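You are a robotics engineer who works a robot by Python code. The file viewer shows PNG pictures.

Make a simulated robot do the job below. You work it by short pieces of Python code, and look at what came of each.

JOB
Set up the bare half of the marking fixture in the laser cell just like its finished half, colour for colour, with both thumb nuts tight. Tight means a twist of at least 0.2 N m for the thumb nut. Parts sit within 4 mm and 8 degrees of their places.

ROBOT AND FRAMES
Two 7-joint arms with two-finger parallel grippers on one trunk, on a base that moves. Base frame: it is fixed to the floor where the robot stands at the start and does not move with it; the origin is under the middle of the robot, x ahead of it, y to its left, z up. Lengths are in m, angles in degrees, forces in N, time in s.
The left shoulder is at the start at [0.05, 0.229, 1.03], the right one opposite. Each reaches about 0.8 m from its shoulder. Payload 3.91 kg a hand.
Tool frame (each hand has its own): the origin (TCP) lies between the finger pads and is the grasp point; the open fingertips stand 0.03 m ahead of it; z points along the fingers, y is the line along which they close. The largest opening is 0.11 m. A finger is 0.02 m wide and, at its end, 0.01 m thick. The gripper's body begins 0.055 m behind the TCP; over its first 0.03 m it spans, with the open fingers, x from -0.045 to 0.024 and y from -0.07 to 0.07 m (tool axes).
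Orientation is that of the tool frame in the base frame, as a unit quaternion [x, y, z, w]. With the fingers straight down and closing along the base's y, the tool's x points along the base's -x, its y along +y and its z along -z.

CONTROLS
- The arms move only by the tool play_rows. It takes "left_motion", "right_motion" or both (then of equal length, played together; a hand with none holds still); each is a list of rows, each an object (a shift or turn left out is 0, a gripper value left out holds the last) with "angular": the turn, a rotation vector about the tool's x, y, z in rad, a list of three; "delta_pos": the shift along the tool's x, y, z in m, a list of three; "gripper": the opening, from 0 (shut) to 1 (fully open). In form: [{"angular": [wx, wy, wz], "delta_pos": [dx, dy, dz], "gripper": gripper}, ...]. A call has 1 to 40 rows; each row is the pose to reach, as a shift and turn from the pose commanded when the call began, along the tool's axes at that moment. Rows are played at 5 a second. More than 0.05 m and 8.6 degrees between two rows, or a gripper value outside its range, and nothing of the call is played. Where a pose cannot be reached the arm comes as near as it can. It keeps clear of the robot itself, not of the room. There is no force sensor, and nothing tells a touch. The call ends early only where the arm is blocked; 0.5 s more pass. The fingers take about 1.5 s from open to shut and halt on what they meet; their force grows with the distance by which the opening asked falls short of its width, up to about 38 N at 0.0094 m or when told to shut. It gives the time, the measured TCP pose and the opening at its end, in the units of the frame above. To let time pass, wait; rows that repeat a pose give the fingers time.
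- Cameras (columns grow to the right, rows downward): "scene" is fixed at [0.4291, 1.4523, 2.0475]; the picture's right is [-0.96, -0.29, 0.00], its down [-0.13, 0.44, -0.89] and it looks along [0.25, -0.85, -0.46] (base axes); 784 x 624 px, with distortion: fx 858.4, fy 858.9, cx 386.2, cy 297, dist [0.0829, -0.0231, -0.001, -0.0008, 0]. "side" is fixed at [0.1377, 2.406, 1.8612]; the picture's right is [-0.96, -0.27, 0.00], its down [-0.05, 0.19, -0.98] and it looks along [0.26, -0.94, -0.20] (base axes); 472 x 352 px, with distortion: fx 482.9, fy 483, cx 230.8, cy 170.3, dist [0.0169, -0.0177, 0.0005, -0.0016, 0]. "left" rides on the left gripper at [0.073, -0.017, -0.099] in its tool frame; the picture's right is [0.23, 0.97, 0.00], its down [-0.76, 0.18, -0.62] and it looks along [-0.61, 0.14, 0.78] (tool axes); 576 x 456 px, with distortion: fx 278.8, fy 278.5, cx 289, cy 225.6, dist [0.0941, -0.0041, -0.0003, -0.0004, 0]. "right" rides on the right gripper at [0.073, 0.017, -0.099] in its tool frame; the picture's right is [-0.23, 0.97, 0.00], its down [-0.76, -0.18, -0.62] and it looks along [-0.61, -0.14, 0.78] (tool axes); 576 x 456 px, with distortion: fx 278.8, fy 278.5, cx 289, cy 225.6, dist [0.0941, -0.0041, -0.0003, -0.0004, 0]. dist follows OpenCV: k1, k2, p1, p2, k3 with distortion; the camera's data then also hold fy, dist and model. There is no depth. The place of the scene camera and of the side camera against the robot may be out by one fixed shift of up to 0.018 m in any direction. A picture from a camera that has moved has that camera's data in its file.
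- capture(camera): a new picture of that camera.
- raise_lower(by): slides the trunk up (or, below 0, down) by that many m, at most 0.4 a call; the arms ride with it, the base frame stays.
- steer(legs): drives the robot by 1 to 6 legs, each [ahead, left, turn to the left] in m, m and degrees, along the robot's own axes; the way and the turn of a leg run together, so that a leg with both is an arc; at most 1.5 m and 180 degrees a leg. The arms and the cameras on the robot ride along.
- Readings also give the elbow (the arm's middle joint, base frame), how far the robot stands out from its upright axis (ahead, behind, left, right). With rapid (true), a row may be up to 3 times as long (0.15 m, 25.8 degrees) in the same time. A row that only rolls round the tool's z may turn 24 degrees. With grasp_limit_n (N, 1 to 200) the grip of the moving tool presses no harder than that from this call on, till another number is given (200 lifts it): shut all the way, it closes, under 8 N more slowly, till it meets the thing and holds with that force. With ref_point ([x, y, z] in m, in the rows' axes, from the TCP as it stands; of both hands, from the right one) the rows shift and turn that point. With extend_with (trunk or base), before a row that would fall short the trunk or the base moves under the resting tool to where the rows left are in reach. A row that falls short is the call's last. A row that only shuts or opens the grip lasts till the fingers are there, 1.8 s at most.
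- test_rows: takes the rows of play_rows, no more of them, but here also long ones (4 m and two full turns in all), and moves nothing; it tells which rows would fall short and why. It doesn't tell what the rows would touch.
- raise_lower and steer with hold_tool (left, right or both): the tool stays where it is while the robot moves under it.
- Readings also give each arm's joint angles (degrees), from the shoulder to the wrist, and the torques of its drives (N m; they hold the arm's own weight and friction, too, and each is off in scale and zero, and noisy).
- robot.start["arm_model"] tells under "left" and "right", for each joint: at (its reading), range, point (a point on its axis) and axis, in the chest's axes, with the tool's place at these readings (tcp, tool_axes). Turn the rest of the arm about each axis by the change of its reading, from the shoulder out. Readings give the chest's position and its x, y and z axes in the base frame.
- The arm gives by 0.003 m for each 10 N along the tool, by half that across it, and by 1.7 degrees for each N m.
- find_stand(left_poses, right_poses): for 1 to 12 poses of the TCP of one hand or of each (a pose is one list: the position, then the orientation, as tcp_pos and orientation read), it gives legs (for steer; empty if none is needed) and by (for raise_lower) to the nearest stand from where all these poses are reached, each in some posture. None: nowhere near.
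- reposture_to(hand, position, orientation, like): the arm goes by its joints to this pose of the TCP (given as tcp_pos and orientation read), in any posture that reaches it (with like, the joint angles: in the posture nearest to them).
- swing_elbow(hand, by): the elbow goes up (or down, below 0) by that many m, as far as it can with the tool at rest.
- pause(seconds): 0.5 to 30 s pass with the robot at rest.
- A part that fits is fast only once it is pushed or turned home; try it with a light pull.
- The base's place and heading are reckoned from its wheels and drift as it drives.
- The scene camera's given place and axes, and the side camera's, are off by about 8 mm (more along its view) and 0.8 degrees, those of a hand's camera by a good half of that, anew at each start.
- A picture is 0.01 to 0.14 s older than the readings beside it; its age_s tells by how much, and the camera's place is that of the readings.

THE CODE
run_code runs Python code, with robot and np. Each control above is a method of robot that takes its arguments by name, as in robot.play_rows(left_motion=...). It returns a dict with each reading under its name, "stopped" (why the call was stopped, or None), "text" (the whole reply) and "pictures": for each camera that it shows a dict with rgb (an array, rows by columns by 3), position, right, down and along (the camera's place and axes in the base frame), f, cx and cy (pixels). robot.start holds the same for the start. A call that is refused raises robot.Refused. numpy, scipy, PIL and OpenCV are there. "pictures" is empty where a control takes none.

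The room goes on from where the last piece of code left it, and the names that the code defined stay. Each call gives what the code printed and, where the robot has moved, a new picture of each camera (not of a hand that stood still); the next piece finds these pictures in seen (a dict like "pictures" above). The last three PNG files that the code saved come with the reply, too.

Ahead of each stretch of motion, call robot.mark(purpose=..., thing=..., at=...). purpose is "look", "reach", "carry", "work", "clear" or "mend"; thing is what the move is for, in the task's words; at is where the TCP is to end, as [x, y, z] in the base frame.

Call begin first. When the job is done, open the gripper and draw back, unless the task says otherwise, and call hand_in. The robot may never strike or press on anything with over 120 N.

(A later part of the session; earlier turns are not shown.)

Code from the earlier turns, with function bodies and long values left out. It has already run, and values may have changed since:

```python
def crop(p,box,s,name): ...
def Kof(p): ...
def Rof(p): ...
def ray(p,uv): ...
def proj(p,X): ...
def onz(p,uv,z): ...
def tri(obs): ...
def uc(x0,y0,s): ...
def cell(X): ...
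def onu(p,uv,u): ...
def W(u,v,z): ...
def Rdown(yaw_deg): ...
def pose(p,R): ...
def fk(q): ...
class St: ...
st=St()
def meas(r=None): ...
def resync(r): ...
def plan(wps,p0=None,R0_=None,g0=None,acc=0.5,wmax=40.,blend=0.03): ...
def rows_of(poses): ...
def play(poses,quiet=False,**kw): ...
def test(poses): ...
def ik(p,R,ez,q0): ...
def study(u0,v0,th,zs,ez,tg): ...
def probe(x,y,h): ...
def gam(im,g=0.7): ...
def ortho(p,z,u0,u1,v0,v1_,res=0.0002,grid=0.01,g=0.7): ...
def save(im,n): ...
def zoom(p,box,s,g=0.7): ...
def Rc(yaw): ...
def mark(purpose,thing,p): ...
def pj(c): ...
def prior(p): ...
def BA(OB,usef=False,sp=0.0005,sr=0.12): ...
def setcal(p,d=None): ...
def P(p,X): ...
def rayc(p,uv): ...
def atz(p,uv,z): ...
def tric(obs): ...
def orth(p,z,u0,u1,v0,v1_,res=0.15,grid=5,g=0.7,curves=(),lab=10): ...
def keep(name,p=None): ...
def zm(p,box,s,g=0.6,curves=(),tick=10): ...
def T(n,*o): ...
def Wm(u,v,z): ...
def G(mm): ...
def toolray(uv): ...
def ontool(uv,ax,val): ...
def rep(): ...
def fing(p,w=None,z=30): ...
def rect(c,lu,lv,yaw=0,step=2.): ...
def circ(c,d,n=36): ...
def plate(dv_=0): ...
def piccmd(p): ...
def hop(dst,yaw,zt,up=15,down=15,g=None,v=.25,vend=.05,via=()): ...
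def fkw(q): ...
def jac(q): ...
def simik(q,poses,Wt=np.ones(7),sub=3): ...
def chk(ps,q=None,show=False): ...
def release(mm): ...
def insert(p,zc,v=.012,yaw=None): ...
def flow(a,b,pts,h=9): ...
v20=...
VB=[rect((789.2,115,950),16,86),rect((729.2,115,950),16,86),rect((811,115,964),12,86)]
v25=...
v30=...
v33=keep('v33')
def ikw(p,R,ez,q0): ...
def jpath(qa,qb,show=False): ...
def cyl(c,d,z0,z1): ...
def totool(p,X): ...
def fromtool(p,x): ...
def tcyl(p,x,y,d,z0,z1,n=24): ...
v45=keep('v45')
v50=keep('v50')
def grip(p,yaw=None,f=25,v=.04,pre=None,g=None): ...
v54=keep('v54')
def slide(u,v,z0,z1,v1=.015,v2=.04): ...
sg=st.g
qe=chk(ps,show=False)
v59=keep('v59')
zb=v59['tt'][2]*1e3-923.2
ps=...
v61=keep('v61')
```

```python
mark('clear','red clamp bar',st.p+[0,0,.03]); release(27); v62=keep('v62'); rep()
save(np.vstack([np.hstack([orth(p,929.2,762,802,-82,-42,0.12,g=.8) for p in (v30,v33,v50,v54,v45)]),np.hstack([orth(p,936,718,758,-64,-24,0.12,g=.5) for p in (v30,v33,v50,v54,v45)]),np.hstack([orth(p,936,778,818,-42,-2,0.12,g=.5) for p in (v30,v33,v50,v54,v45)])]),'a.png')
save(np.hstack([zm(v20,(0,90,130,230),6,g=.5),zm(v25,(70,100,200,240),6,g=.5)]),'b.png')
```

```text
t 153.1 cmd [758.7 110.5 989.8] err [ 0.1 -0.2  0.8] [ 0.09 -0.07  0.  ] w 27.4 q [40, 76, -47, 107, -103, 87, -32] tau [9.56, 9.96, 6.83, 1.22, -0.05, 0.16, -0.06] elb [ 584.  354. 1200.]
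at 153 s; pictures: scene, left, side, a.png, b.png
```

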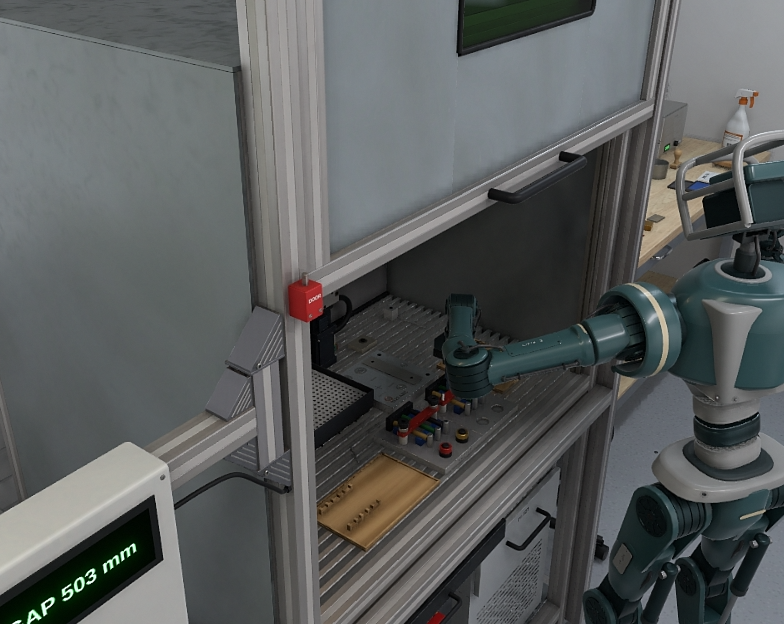

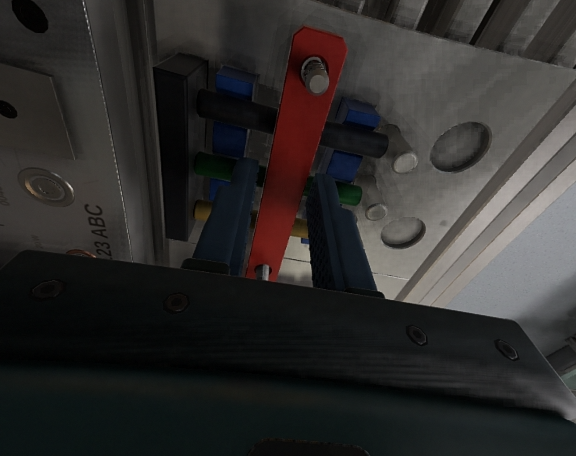

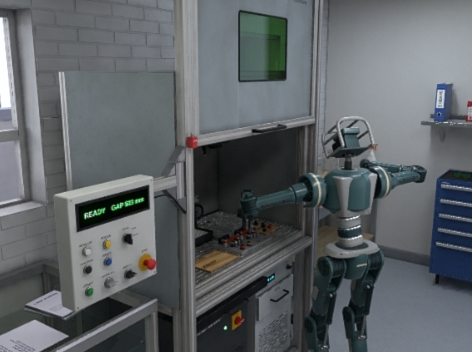

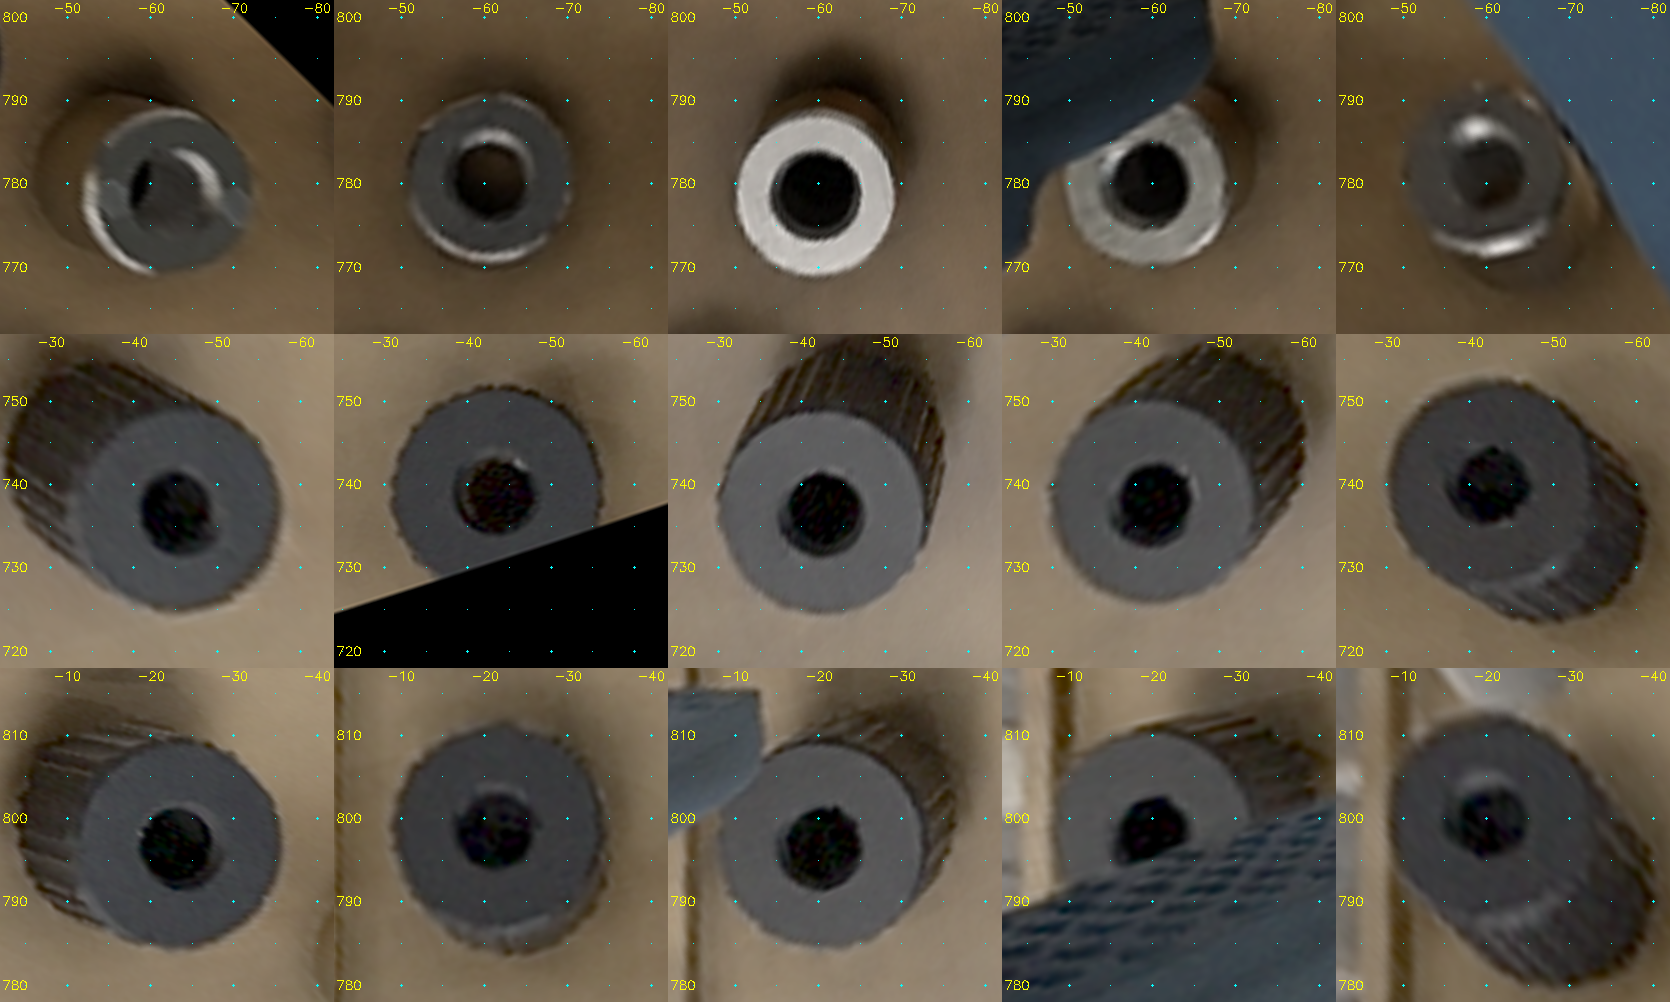

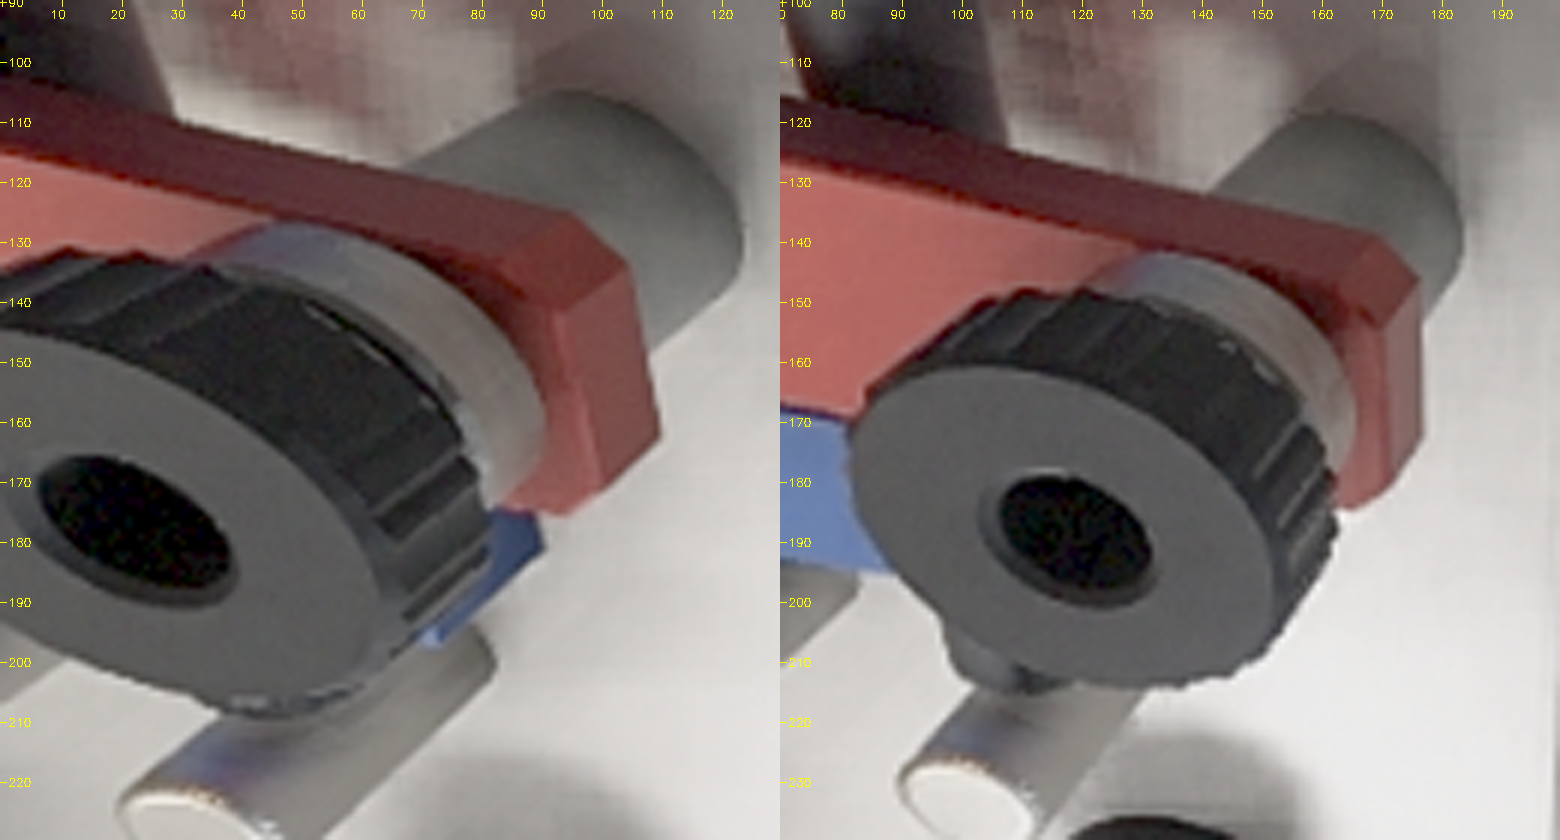

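```python
ps=hop((780.0,-59.8,974),90,1032,up=20,down=14,g=G(27)); chk(ps);test(ps)
mark('reach','washer',Wm(780,-59.8,957))
play(ps); v63=keep('v63'); piccmd(v63)
save(orth(v63,931.2,745,815,-100,-30,0.1,g=.7,curves=cyl((780.2,-60.4),20,923.2,931.2)),'a.png')
```

```text
rows 10 end q [  54.   44.  -54.   90. -116.   98.  -23.] margin [107.  67.  93.  36.  48.  11. 140.] elbow z 1131.0 1205.0 max dq 8.7
every row is in reach
t 155.4 cmd [780.  -59.8 974. ] err [-0.4 -0.1  1.2] [ 0.09 -0.07  0.05] w 27.4 q [55, 44, -57, 90, -114, 97, -23] tau [14.81, 3.89, 6.0, 2.54, -0.11, -0.02, -0.06] elb [ 648.  208. 1137.]
pic-cmd [-1.5  0.1 -1.3] [ 0.01 -0.03 -0.16] tt [779.4 -59.8 974. ]
at 155 s; pictures: scene, left, side, a.png
```

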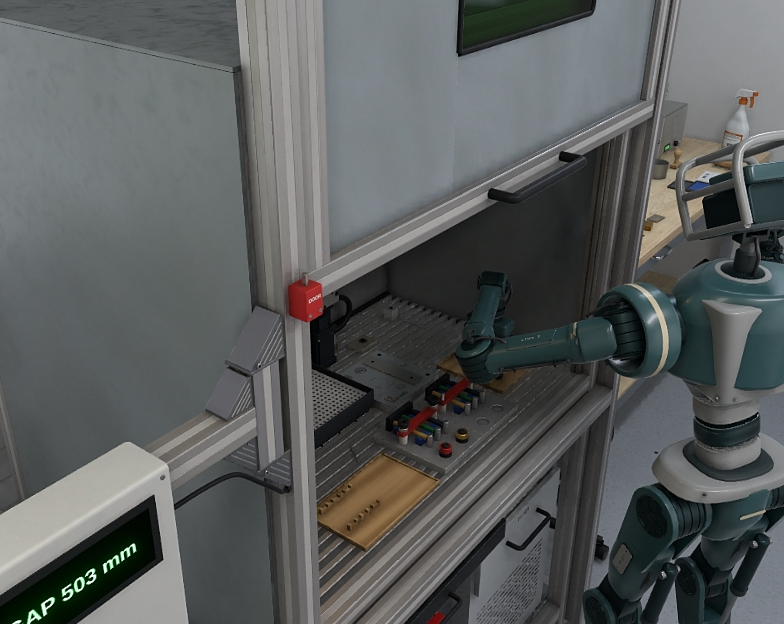

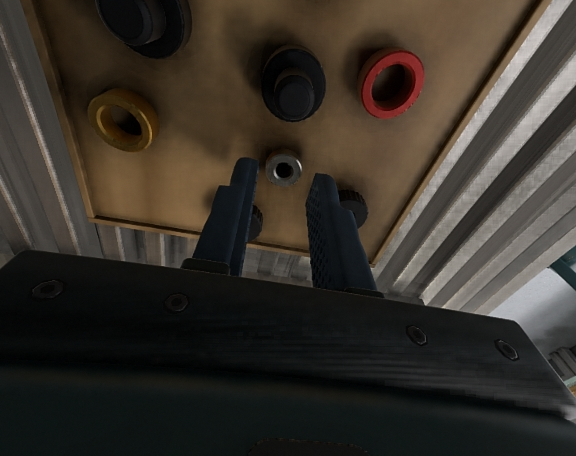

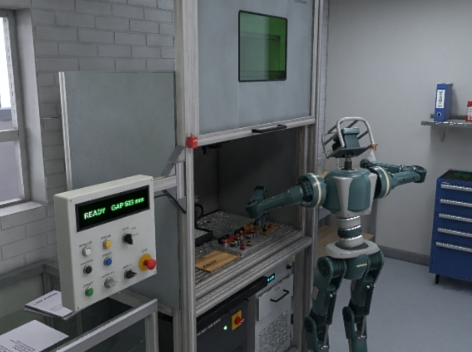

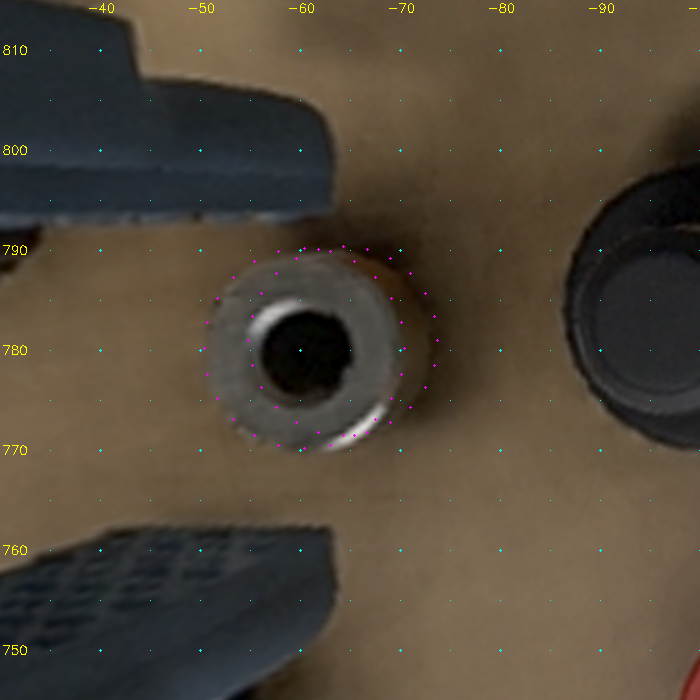

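```python
mark('reach','washer',Wm(780.1,-60,957.2))
grip((780.1,-60.0,957.0),90,f=15); v64=keep('v64'); piccmd(v64)
zb=v64['tt'][2]*1e3-923.2; print('bottom in tool',zb)
if 17<st.last['left_width']*1e3<22:
    ps=hop((759.1,170.7,1020),90,1032,up=35,down=5,vend=.03); chk(ps);test(ps)
    mark('carry','washer',Wm(759.1,170.7,1000))
    play(ps); v65=keep('v65'); piccmd(v65)
    save(np.hstack([zm(p,(255,125,320,215),8,g=.6,curves=tcyl(p,0,0,20,zb-7.5,zb)+tcyl(p,0,0,9,zb-7,zb-7)) for p in (v64,v65)]),'b.png')
    save(orth(v65,966.5,730,790,120,200,0.1,g=.55,curves=[circ((759.1,170.3,966.5),11),rect((759.1,114.3,966.5),20,136)]),'a.png')
```

```text
t 157.0 cmd [780.1 -60.  957. ] err [-0.6 -0.8 -0.4] [ 0.09 -0.07  0.05] w 19.2 q [54, 44, -57, 89, -116, 95, -23] tau [14.92, 4.17, 6.51, 2.49, 0.09, 0.09, -0.12] elb [ 644.  207. 1131.]
pic-cmd [-0.5 -0.5 -0.9] [-0.09 -0.08 -0.14] tt [779.7 -60.4 956.6]
bottom in tool 33.35471685200571
rows 11 end q [ 41.  88. -49. 108. -94.  83. -40.] margin [107.  59.  90.  36.  49.  12. 132.] elbow z 1134.0 1251.0 max dq 9.2
every row is in reach
t 159.6 cmd [ 759.1  170.7 1020. ] err [-0.9  0.5  1.2] [ 0.16  0.03 -0.04] w 19.1 q [40, 88, -49, 108, -94, 82, -40] tau [7.19, 10.64, 6.64, 0.22, -0.08, -0.03, -0.01] elb [ 554.  383. 1251.]
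pic-cmd [ 0.4  0.3 -0.4] [ 0.14 -0.03 -0.13] tt [ 758.9  170.9 1020.3]
at 160 s; pictures: scene, left, side, b.png, a.png
```

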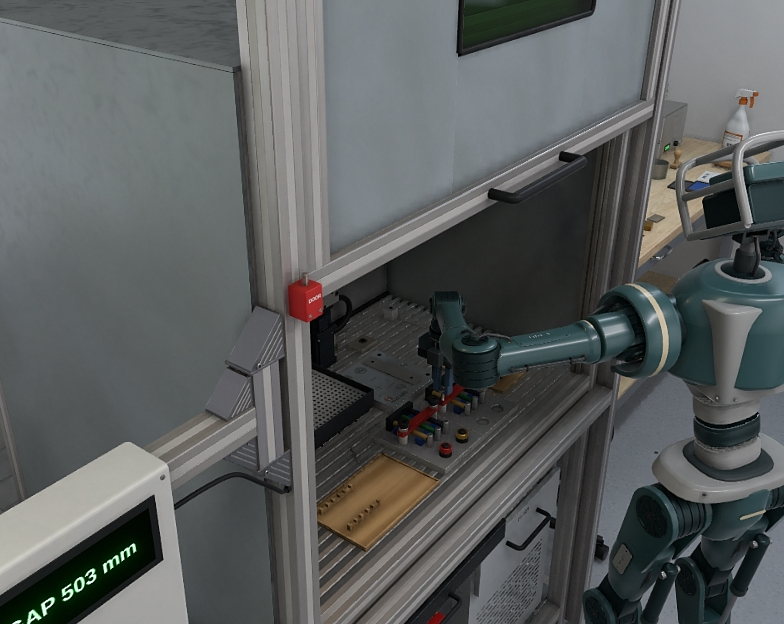

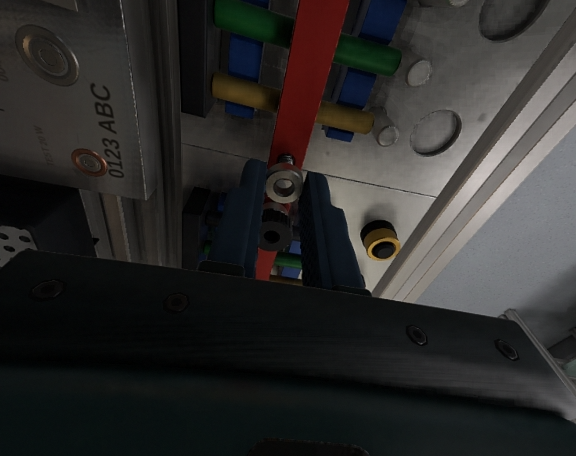

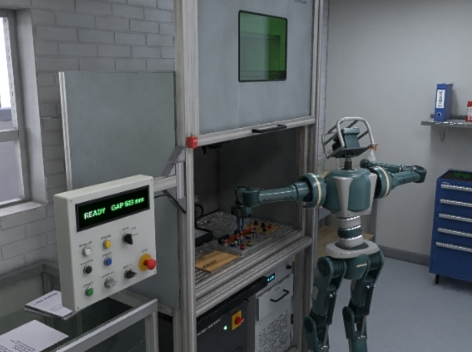

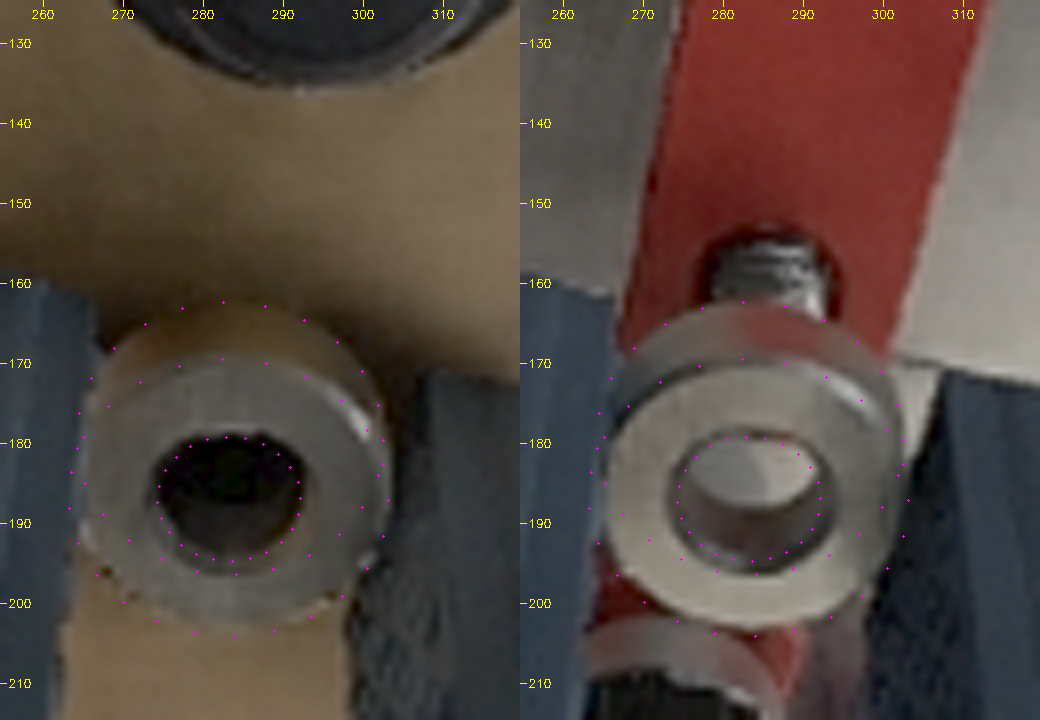

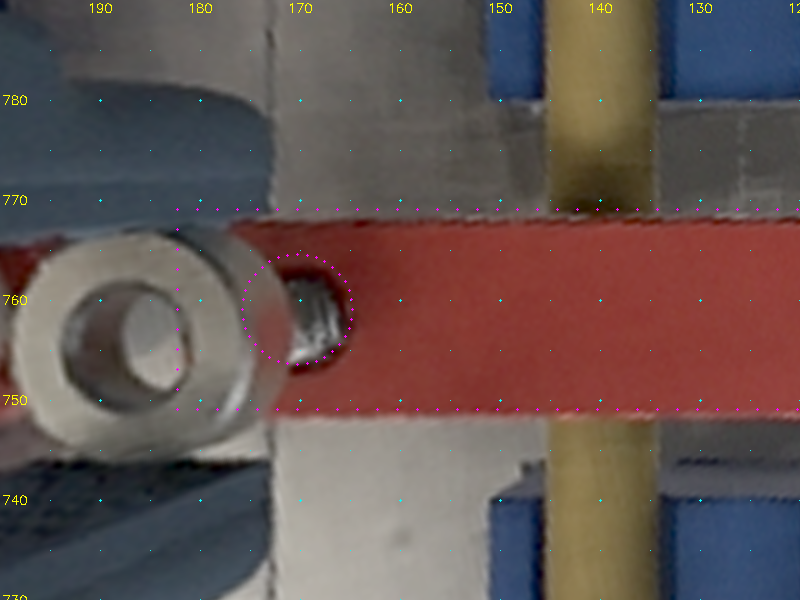

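```python
mark('carry','washer',Wm(758.5,170.2,999.8))
play(plan([dict(p=Wm(758.5,170.2,1017),v=.015,b=.001),dict(p=Wm(758.5,170.2,1009),v=.012,b=0),dict(p=Wm(758.5,170.2,999.8),v=.02)])); v66=keep('v66'); piccmd(v66)
save(np.hstack([zm(p,(250,140,320,225),6,g=.6,curves=tcyl(p,0,0,20,zb-7.5,zb)) for p in (v65,v66)]),'b.png')
save(np.hstack([orth(p,931.2,760,810,-175,-115,0.15,g=.7) for p in (v33,v45,v54)]),'a.png')
```

```text
t 161.4 cmd [758.5 170.2 999.8] err [ 0.3  0.  -0.3] [ 0.28 -0.2   0.05] w 19.1 q [39, 87, -50, 107, -96, 80, -40] tau [6.57, 10.91, 6.16, 1.74, 0.59, -0.34, 0.08] elb [ 554.  386. 1247.]
pic-cmd [ 1.6 -0.4  0. ] [ 0.13 -0.12 -0.11] tt [759.1 170.1 999.7]
at 161 s; pictures: scene, left, side, b.png, a.png
```

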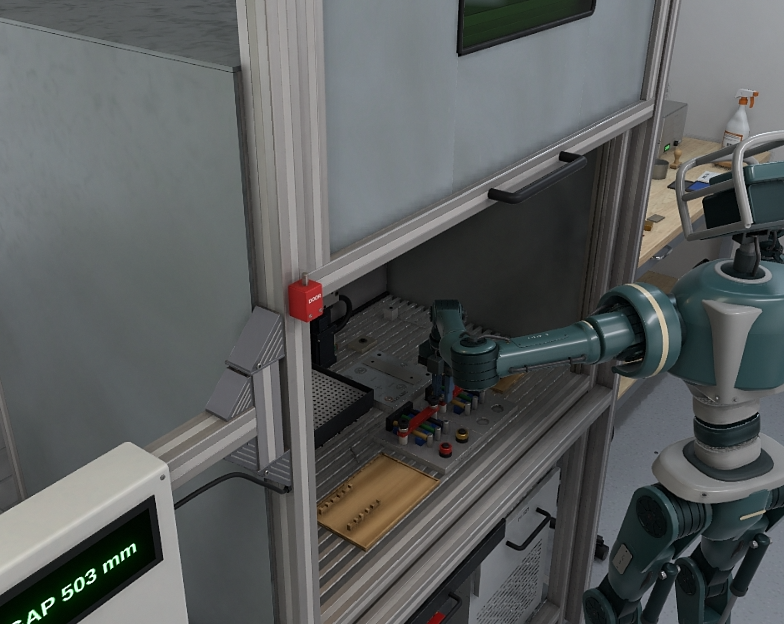

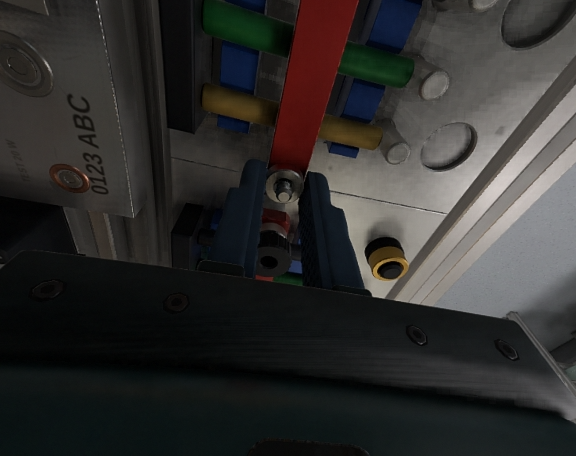

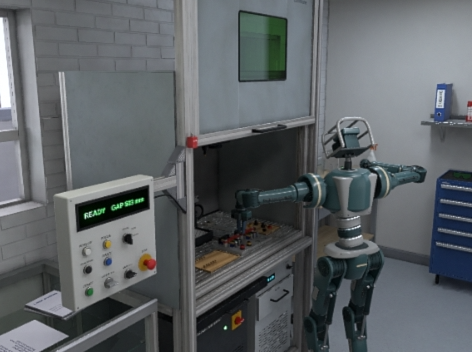

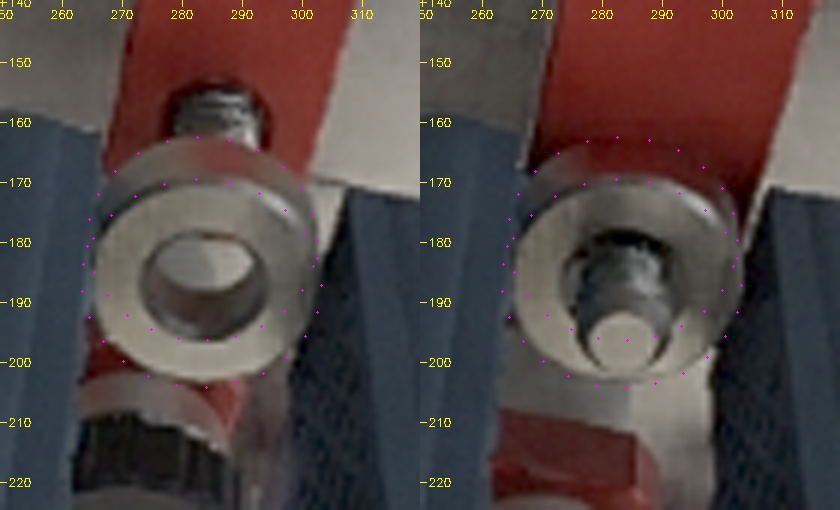

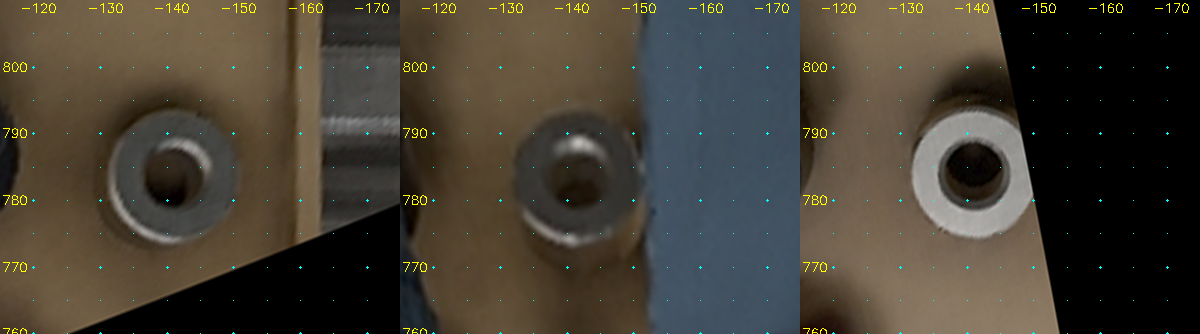

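```python
sg=st.g; st.g=G(27)
ps=plan([dict(p=Wm(758.5,170.2,1020),v=.08,b=0),dict(p=Wm(758.5,165,1036),R=Rc(98),b=.015),dict(p=Wm(783.7,-135,1030),R=Rc(254),b=.03),dict(p=Wm(783.7,-141.3,988),R=Rc(262),b=0),dict(p=Wm(783.7,-141.3,974),v=.05)],wmax=42); st.g=sg
qe=chk(ps);test(ps)
print(min(cell(p+R.apply([.1,-.03,0]))[1] for p,R,g in ps))
if qe[6]<165:
    mark('clear','washer',st.p+[0,0,.02]); release(27)
    mark('reach','second washer',Wm(783.7,-141.3,957))
    play(ps); v67=keep('v67'); piccmd(v67)
    save(orth(v67,931.2,750,820,-175,-105,0.1,g=.7,curves=cyl((783.7,-141.3),20,923.2,931.2)),'a.png')
```

```text
rows 25 end q [  55.   27.  -48.   77. -127.  103.  147.] margin [106.  50.  97.  35.  37.   6.  25.] elbow z 1108.0 1250.0 max dq 10.2
every row is in reach
-0.03809800009704101
t 167.5 cmd [ 783.7 -141.3  974. ] err [ 0.6 -0.3 -0.9] [-0.11  0.23 -0.09] w 27.3 q [61, 30, -60, 77, -117, 97, 150] tau [16.49, 2.16, 5.8, 3.09, -0.07, 0.03, -0.05] elb [ 655.  128. 1136.]
pic-cmd [ 0.4 -0.8 -0.2] [-0.02  0.34 -0.04] tt [ 784.  -141.6  973.6]
at 168 s; pictures: scene, left, side, a.png
```

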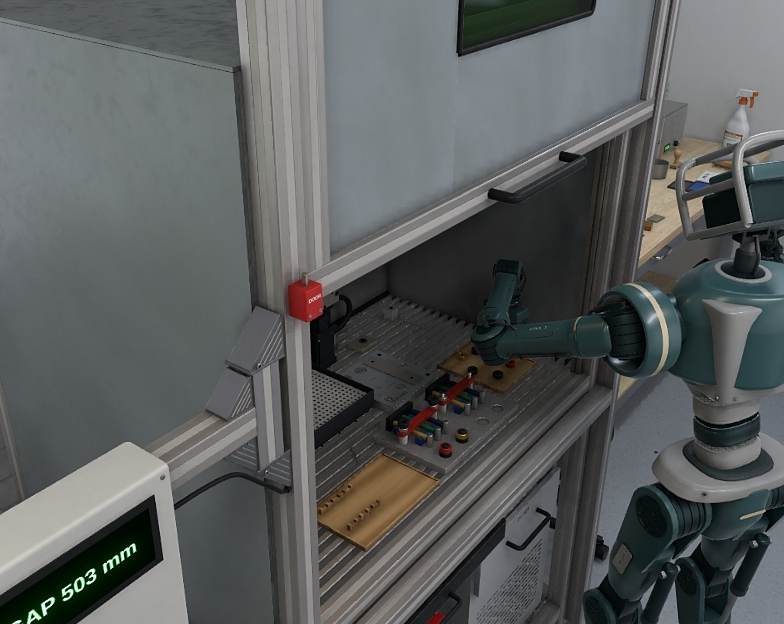

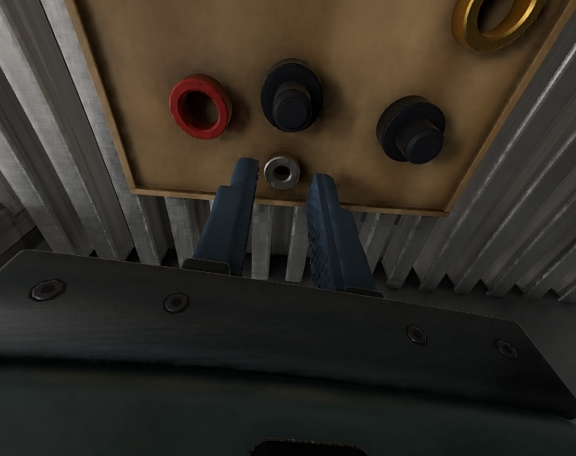

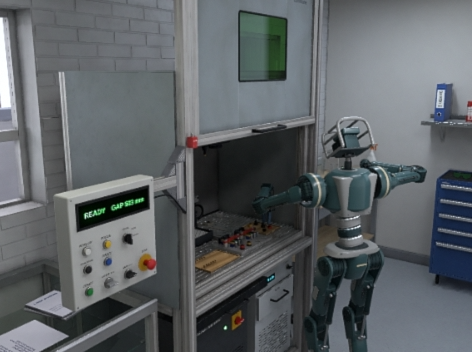

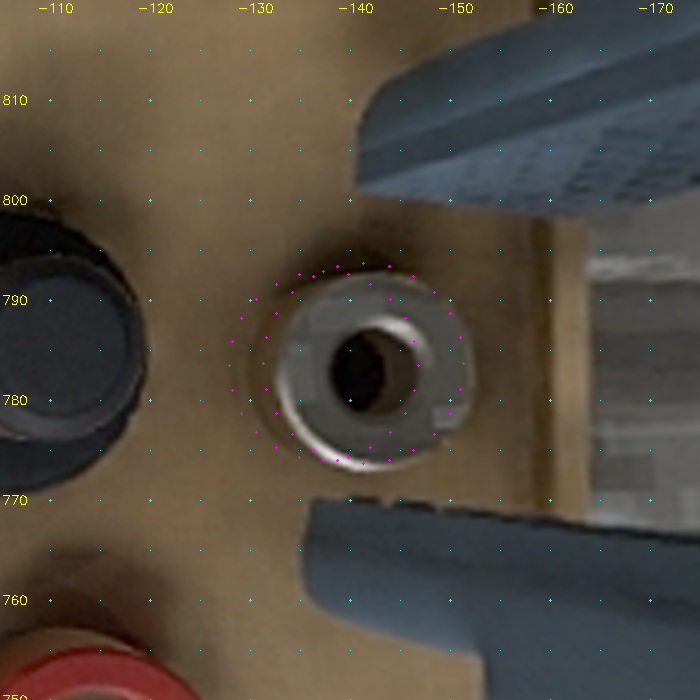

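```python
mark('reach','second washer',Wm(782.8,-142.6,957.2))
grip((782.8,-142.6,957.3),262,f=15,pre=969); v68=keep('v68'); piccmd(v68)
zb=v68['tt'][2]*1e3-923.2; print('bottom in tool',zb)
if 17<st.last['left_width']*1e3<22:
    ps=hop((759.0,58.3,1020),262,1030,up=35,down=5,vend=.03); chk(ps);test(ps)
    mark('carry','second washer',Wm(759,58.3,1000))
    play(ps); v69=keep('v69'); piccmd(v69)
    save(np.hstack([zm(p,(255,135,320,215),8,g=.6,curves=tcyl(p,0,0,20,zb-7.5,zb)+tcyl(p,0,0,9,zb-7,zb-7)) for p in (v65,v68,v69)]),'b.png')
    save(orth(v69,966.5,730,790,25,105,0.1,g=.55,curves=[circ((759.1,58.3,966.5),11),rect((759.1,114.3,966.5),20,136)]),'a.png')
```

```text
t 169.3 cmd [ 782.8 -142.6  957.3] err [-0.4  0.9 -0.3] [-0.02  0.16 -0.24] w 19.1 q [60, 30, -61, 76, -118, 95, 150] tau [17.2, 1.82, 5.92, 2.78, 0.01, 0.15, -0.08] elb [ 657.  128. 1132.]
pic-cmd [ 0.4  0.3 -0.9] [ 0.06  0.26 -0.24] tt [ 782.8 -142.2  956.9]
bottom in tool 33.69579372405951
rows 10 end q [  49.   67.  -49.  107. -104.   96.  146.] margin [105.  53.  87.  37.  46.  11.  20.] elbow z 1133.0 1184.0 max dq 8.8
every row is in reach
t 171.6 cmd [ 759.    58.3 1020. ] err [-0.7  0.1 -0.3] [ 0.05  0.25 -0.24] w 19.1 q [49, 67, -49, 107, -104, 96, 146] tau [10.95, 8.34, 6.66, 1.71, -0.02, 0.06, -0.02] elb [ 609.  321. 1184.]
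pic-cmd [ 0.  -0.8 -0.1] [ 0.16  0.22 -0.32] tt [ 758.8   58.1 1019.9]
at 172 s; pictures: scene, left, side, b.png, a.png
```

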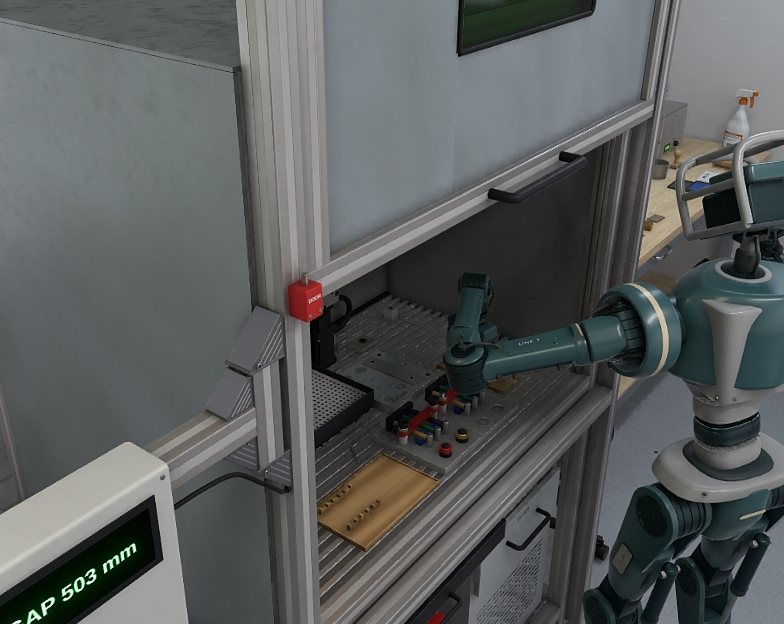

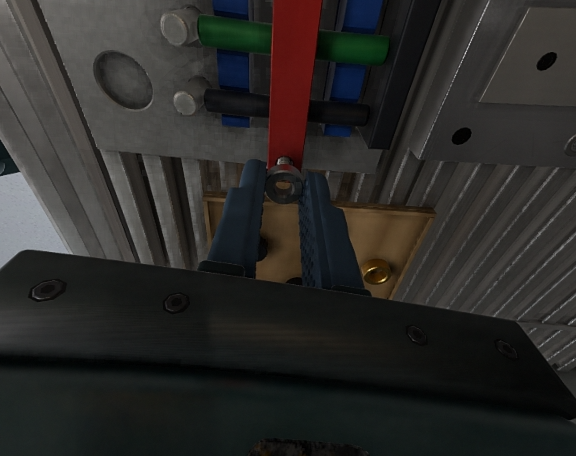

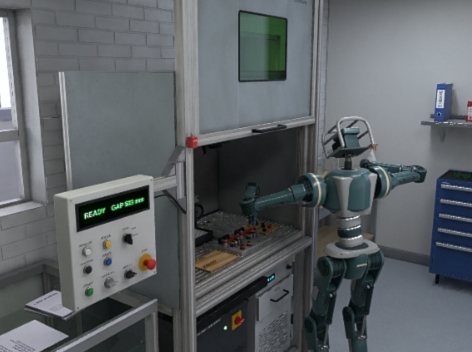

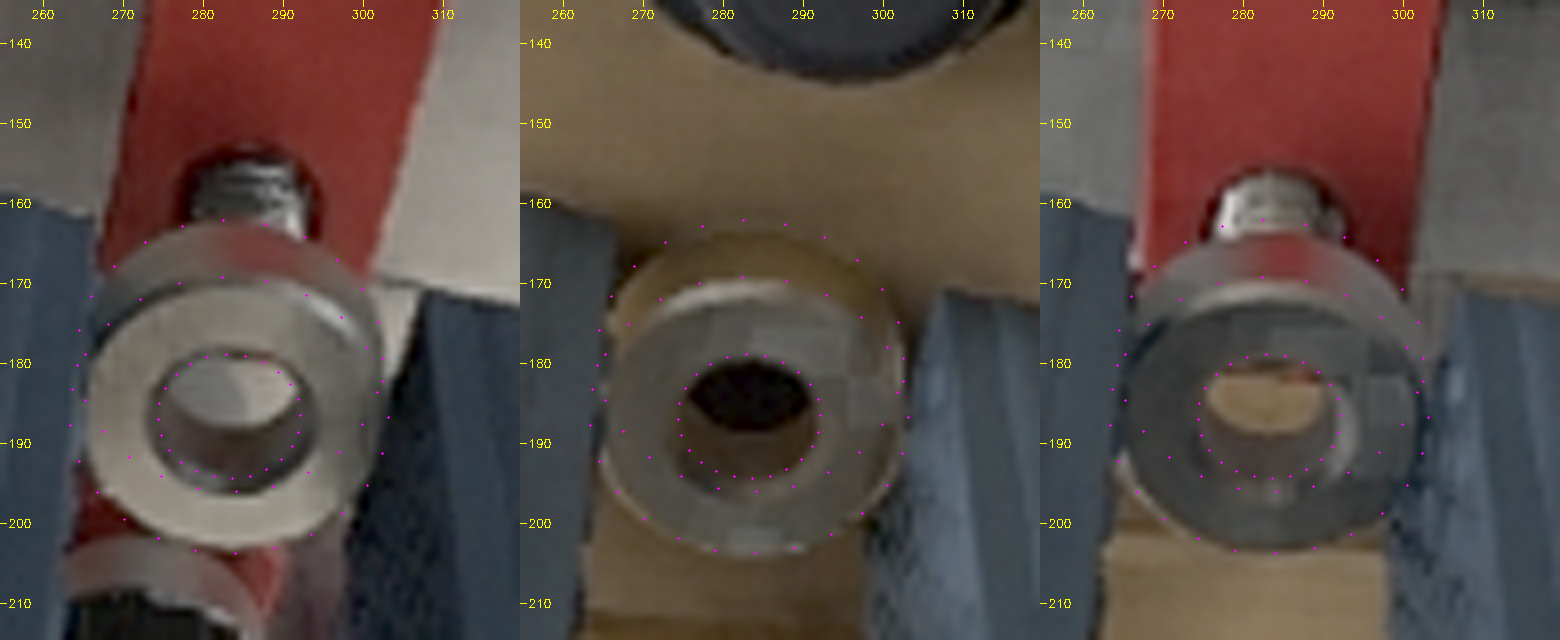

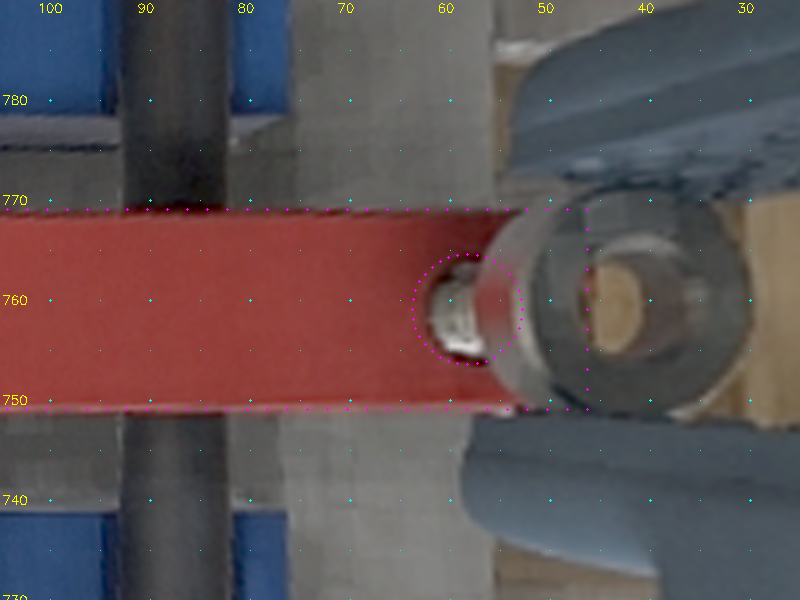

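```python
mark('carry','second washer',Wm(759.1,58.4,1000))
play(plan([dict(p=Wm(759.1,58.4,1009),v=.012,b=0),dict(p=Wm(759.1,58.4,1000),v=.02)])); v70=keep('v70'); piccmd(v70)
ok=cell(meas()[0])[2]*1e3<1002.5
save(np.hstack([zm(p,(250,140,320,225),5,g=.6,curves=tcyl(p,-.6,0,20,zb-7.5,zb)) for p in (v69,v70)]),'b.png')
```

```text
t 173.7 cmd [ 759.1   58.4 1000. ] err [-0.6 -1.8  0.6] [-0.11  0.23 -0.24] w 19.1 q [47, 67, -50, 106, -105, 93, 145] tau [10.78, 9.19, 6.8, 1.43, -0.43, 0.26, 0.02] elb [ 608.  318. 1178.]
pic-cmd [ 0.3 -1.6  0.5] [-0.07  0.27 -0.26] tt [ 759.    57.3 1000.4]
at 174 s; pictures: scene, left, side, b.png
```

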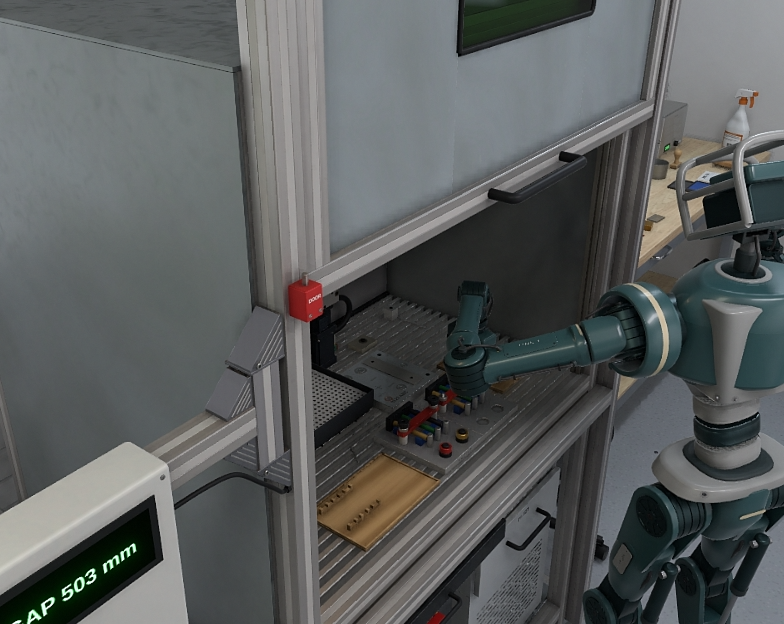

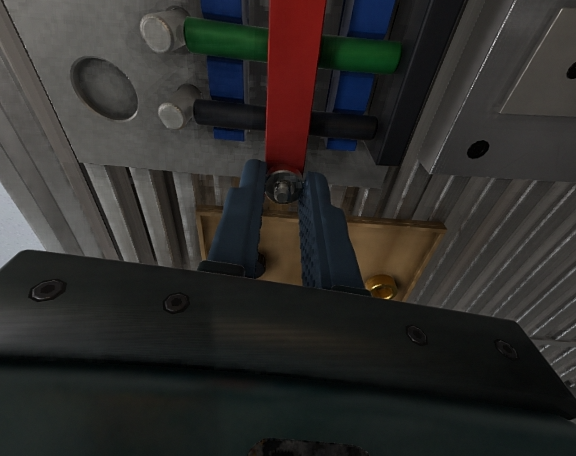

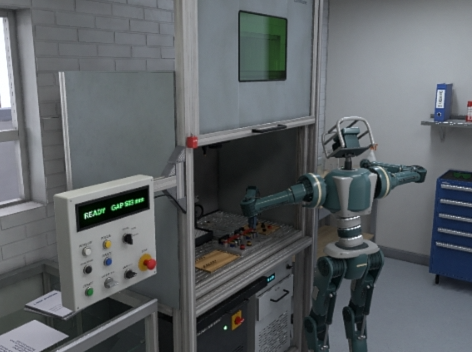

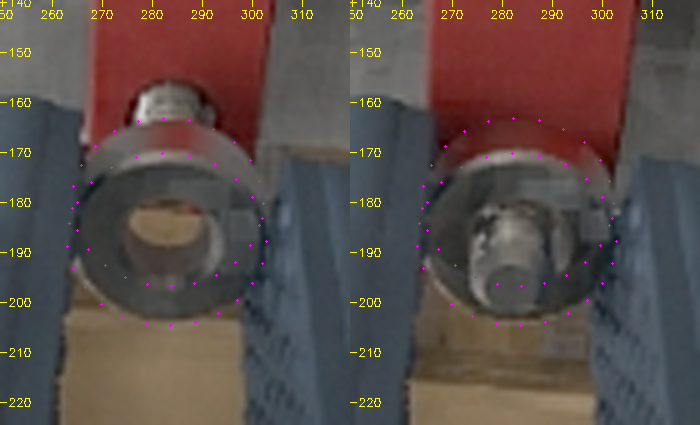

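```python
sg=st.g; st.g=G(27)
ps=hop((738.2,-43.2,979),258,1026,up=16,down=12,g=G(34)); st.g=sg
qe=chk(ps);test(ps)
mark('clear','second washer',st.p+[0,0,.02]); release(27); v71=keep('v71')
mark('reach','thumb nut',Wm(738.2,-43.2,958))
play(ps); v72=keep('v72'); piccmd(v72)
save(orth(v72,938,705,775,-75,-10,0.09,g=.5,curves=cyl((738.6,-42.6),26,923.2,938)),'a.png')
save(zm(v71,(250,140,320,225),7,g=.6),'b.png')
```

```text
rows 7 end q [  51.   50.  -56.  102. -113.   98.  152.] margin [114.  73.  91.  37.  51.  12.  20.] elbow z 1136.0 1181.0 max dq 7.9
every row is in reach
t 176.5 cmd [738.2 -43.2 979. ] err [-0.6 -0.1  0.6] [-0.09  0.07  0.06] w 33.3 q [51, 50, -55, 102, -113, 98, 152] tau [13.77, 4.7, 6.63, 2.29, 0.03, 0.23, -0.01] elb [ 636.  239. 1139.]
pic-cmd [ 0.3 -0.2 -0.1] [ 0.02 -0.02 -0.01] tt [738.1 -43.3 979.2]
at 177 s; pictures: scene, left, side, a.png, b.png
```

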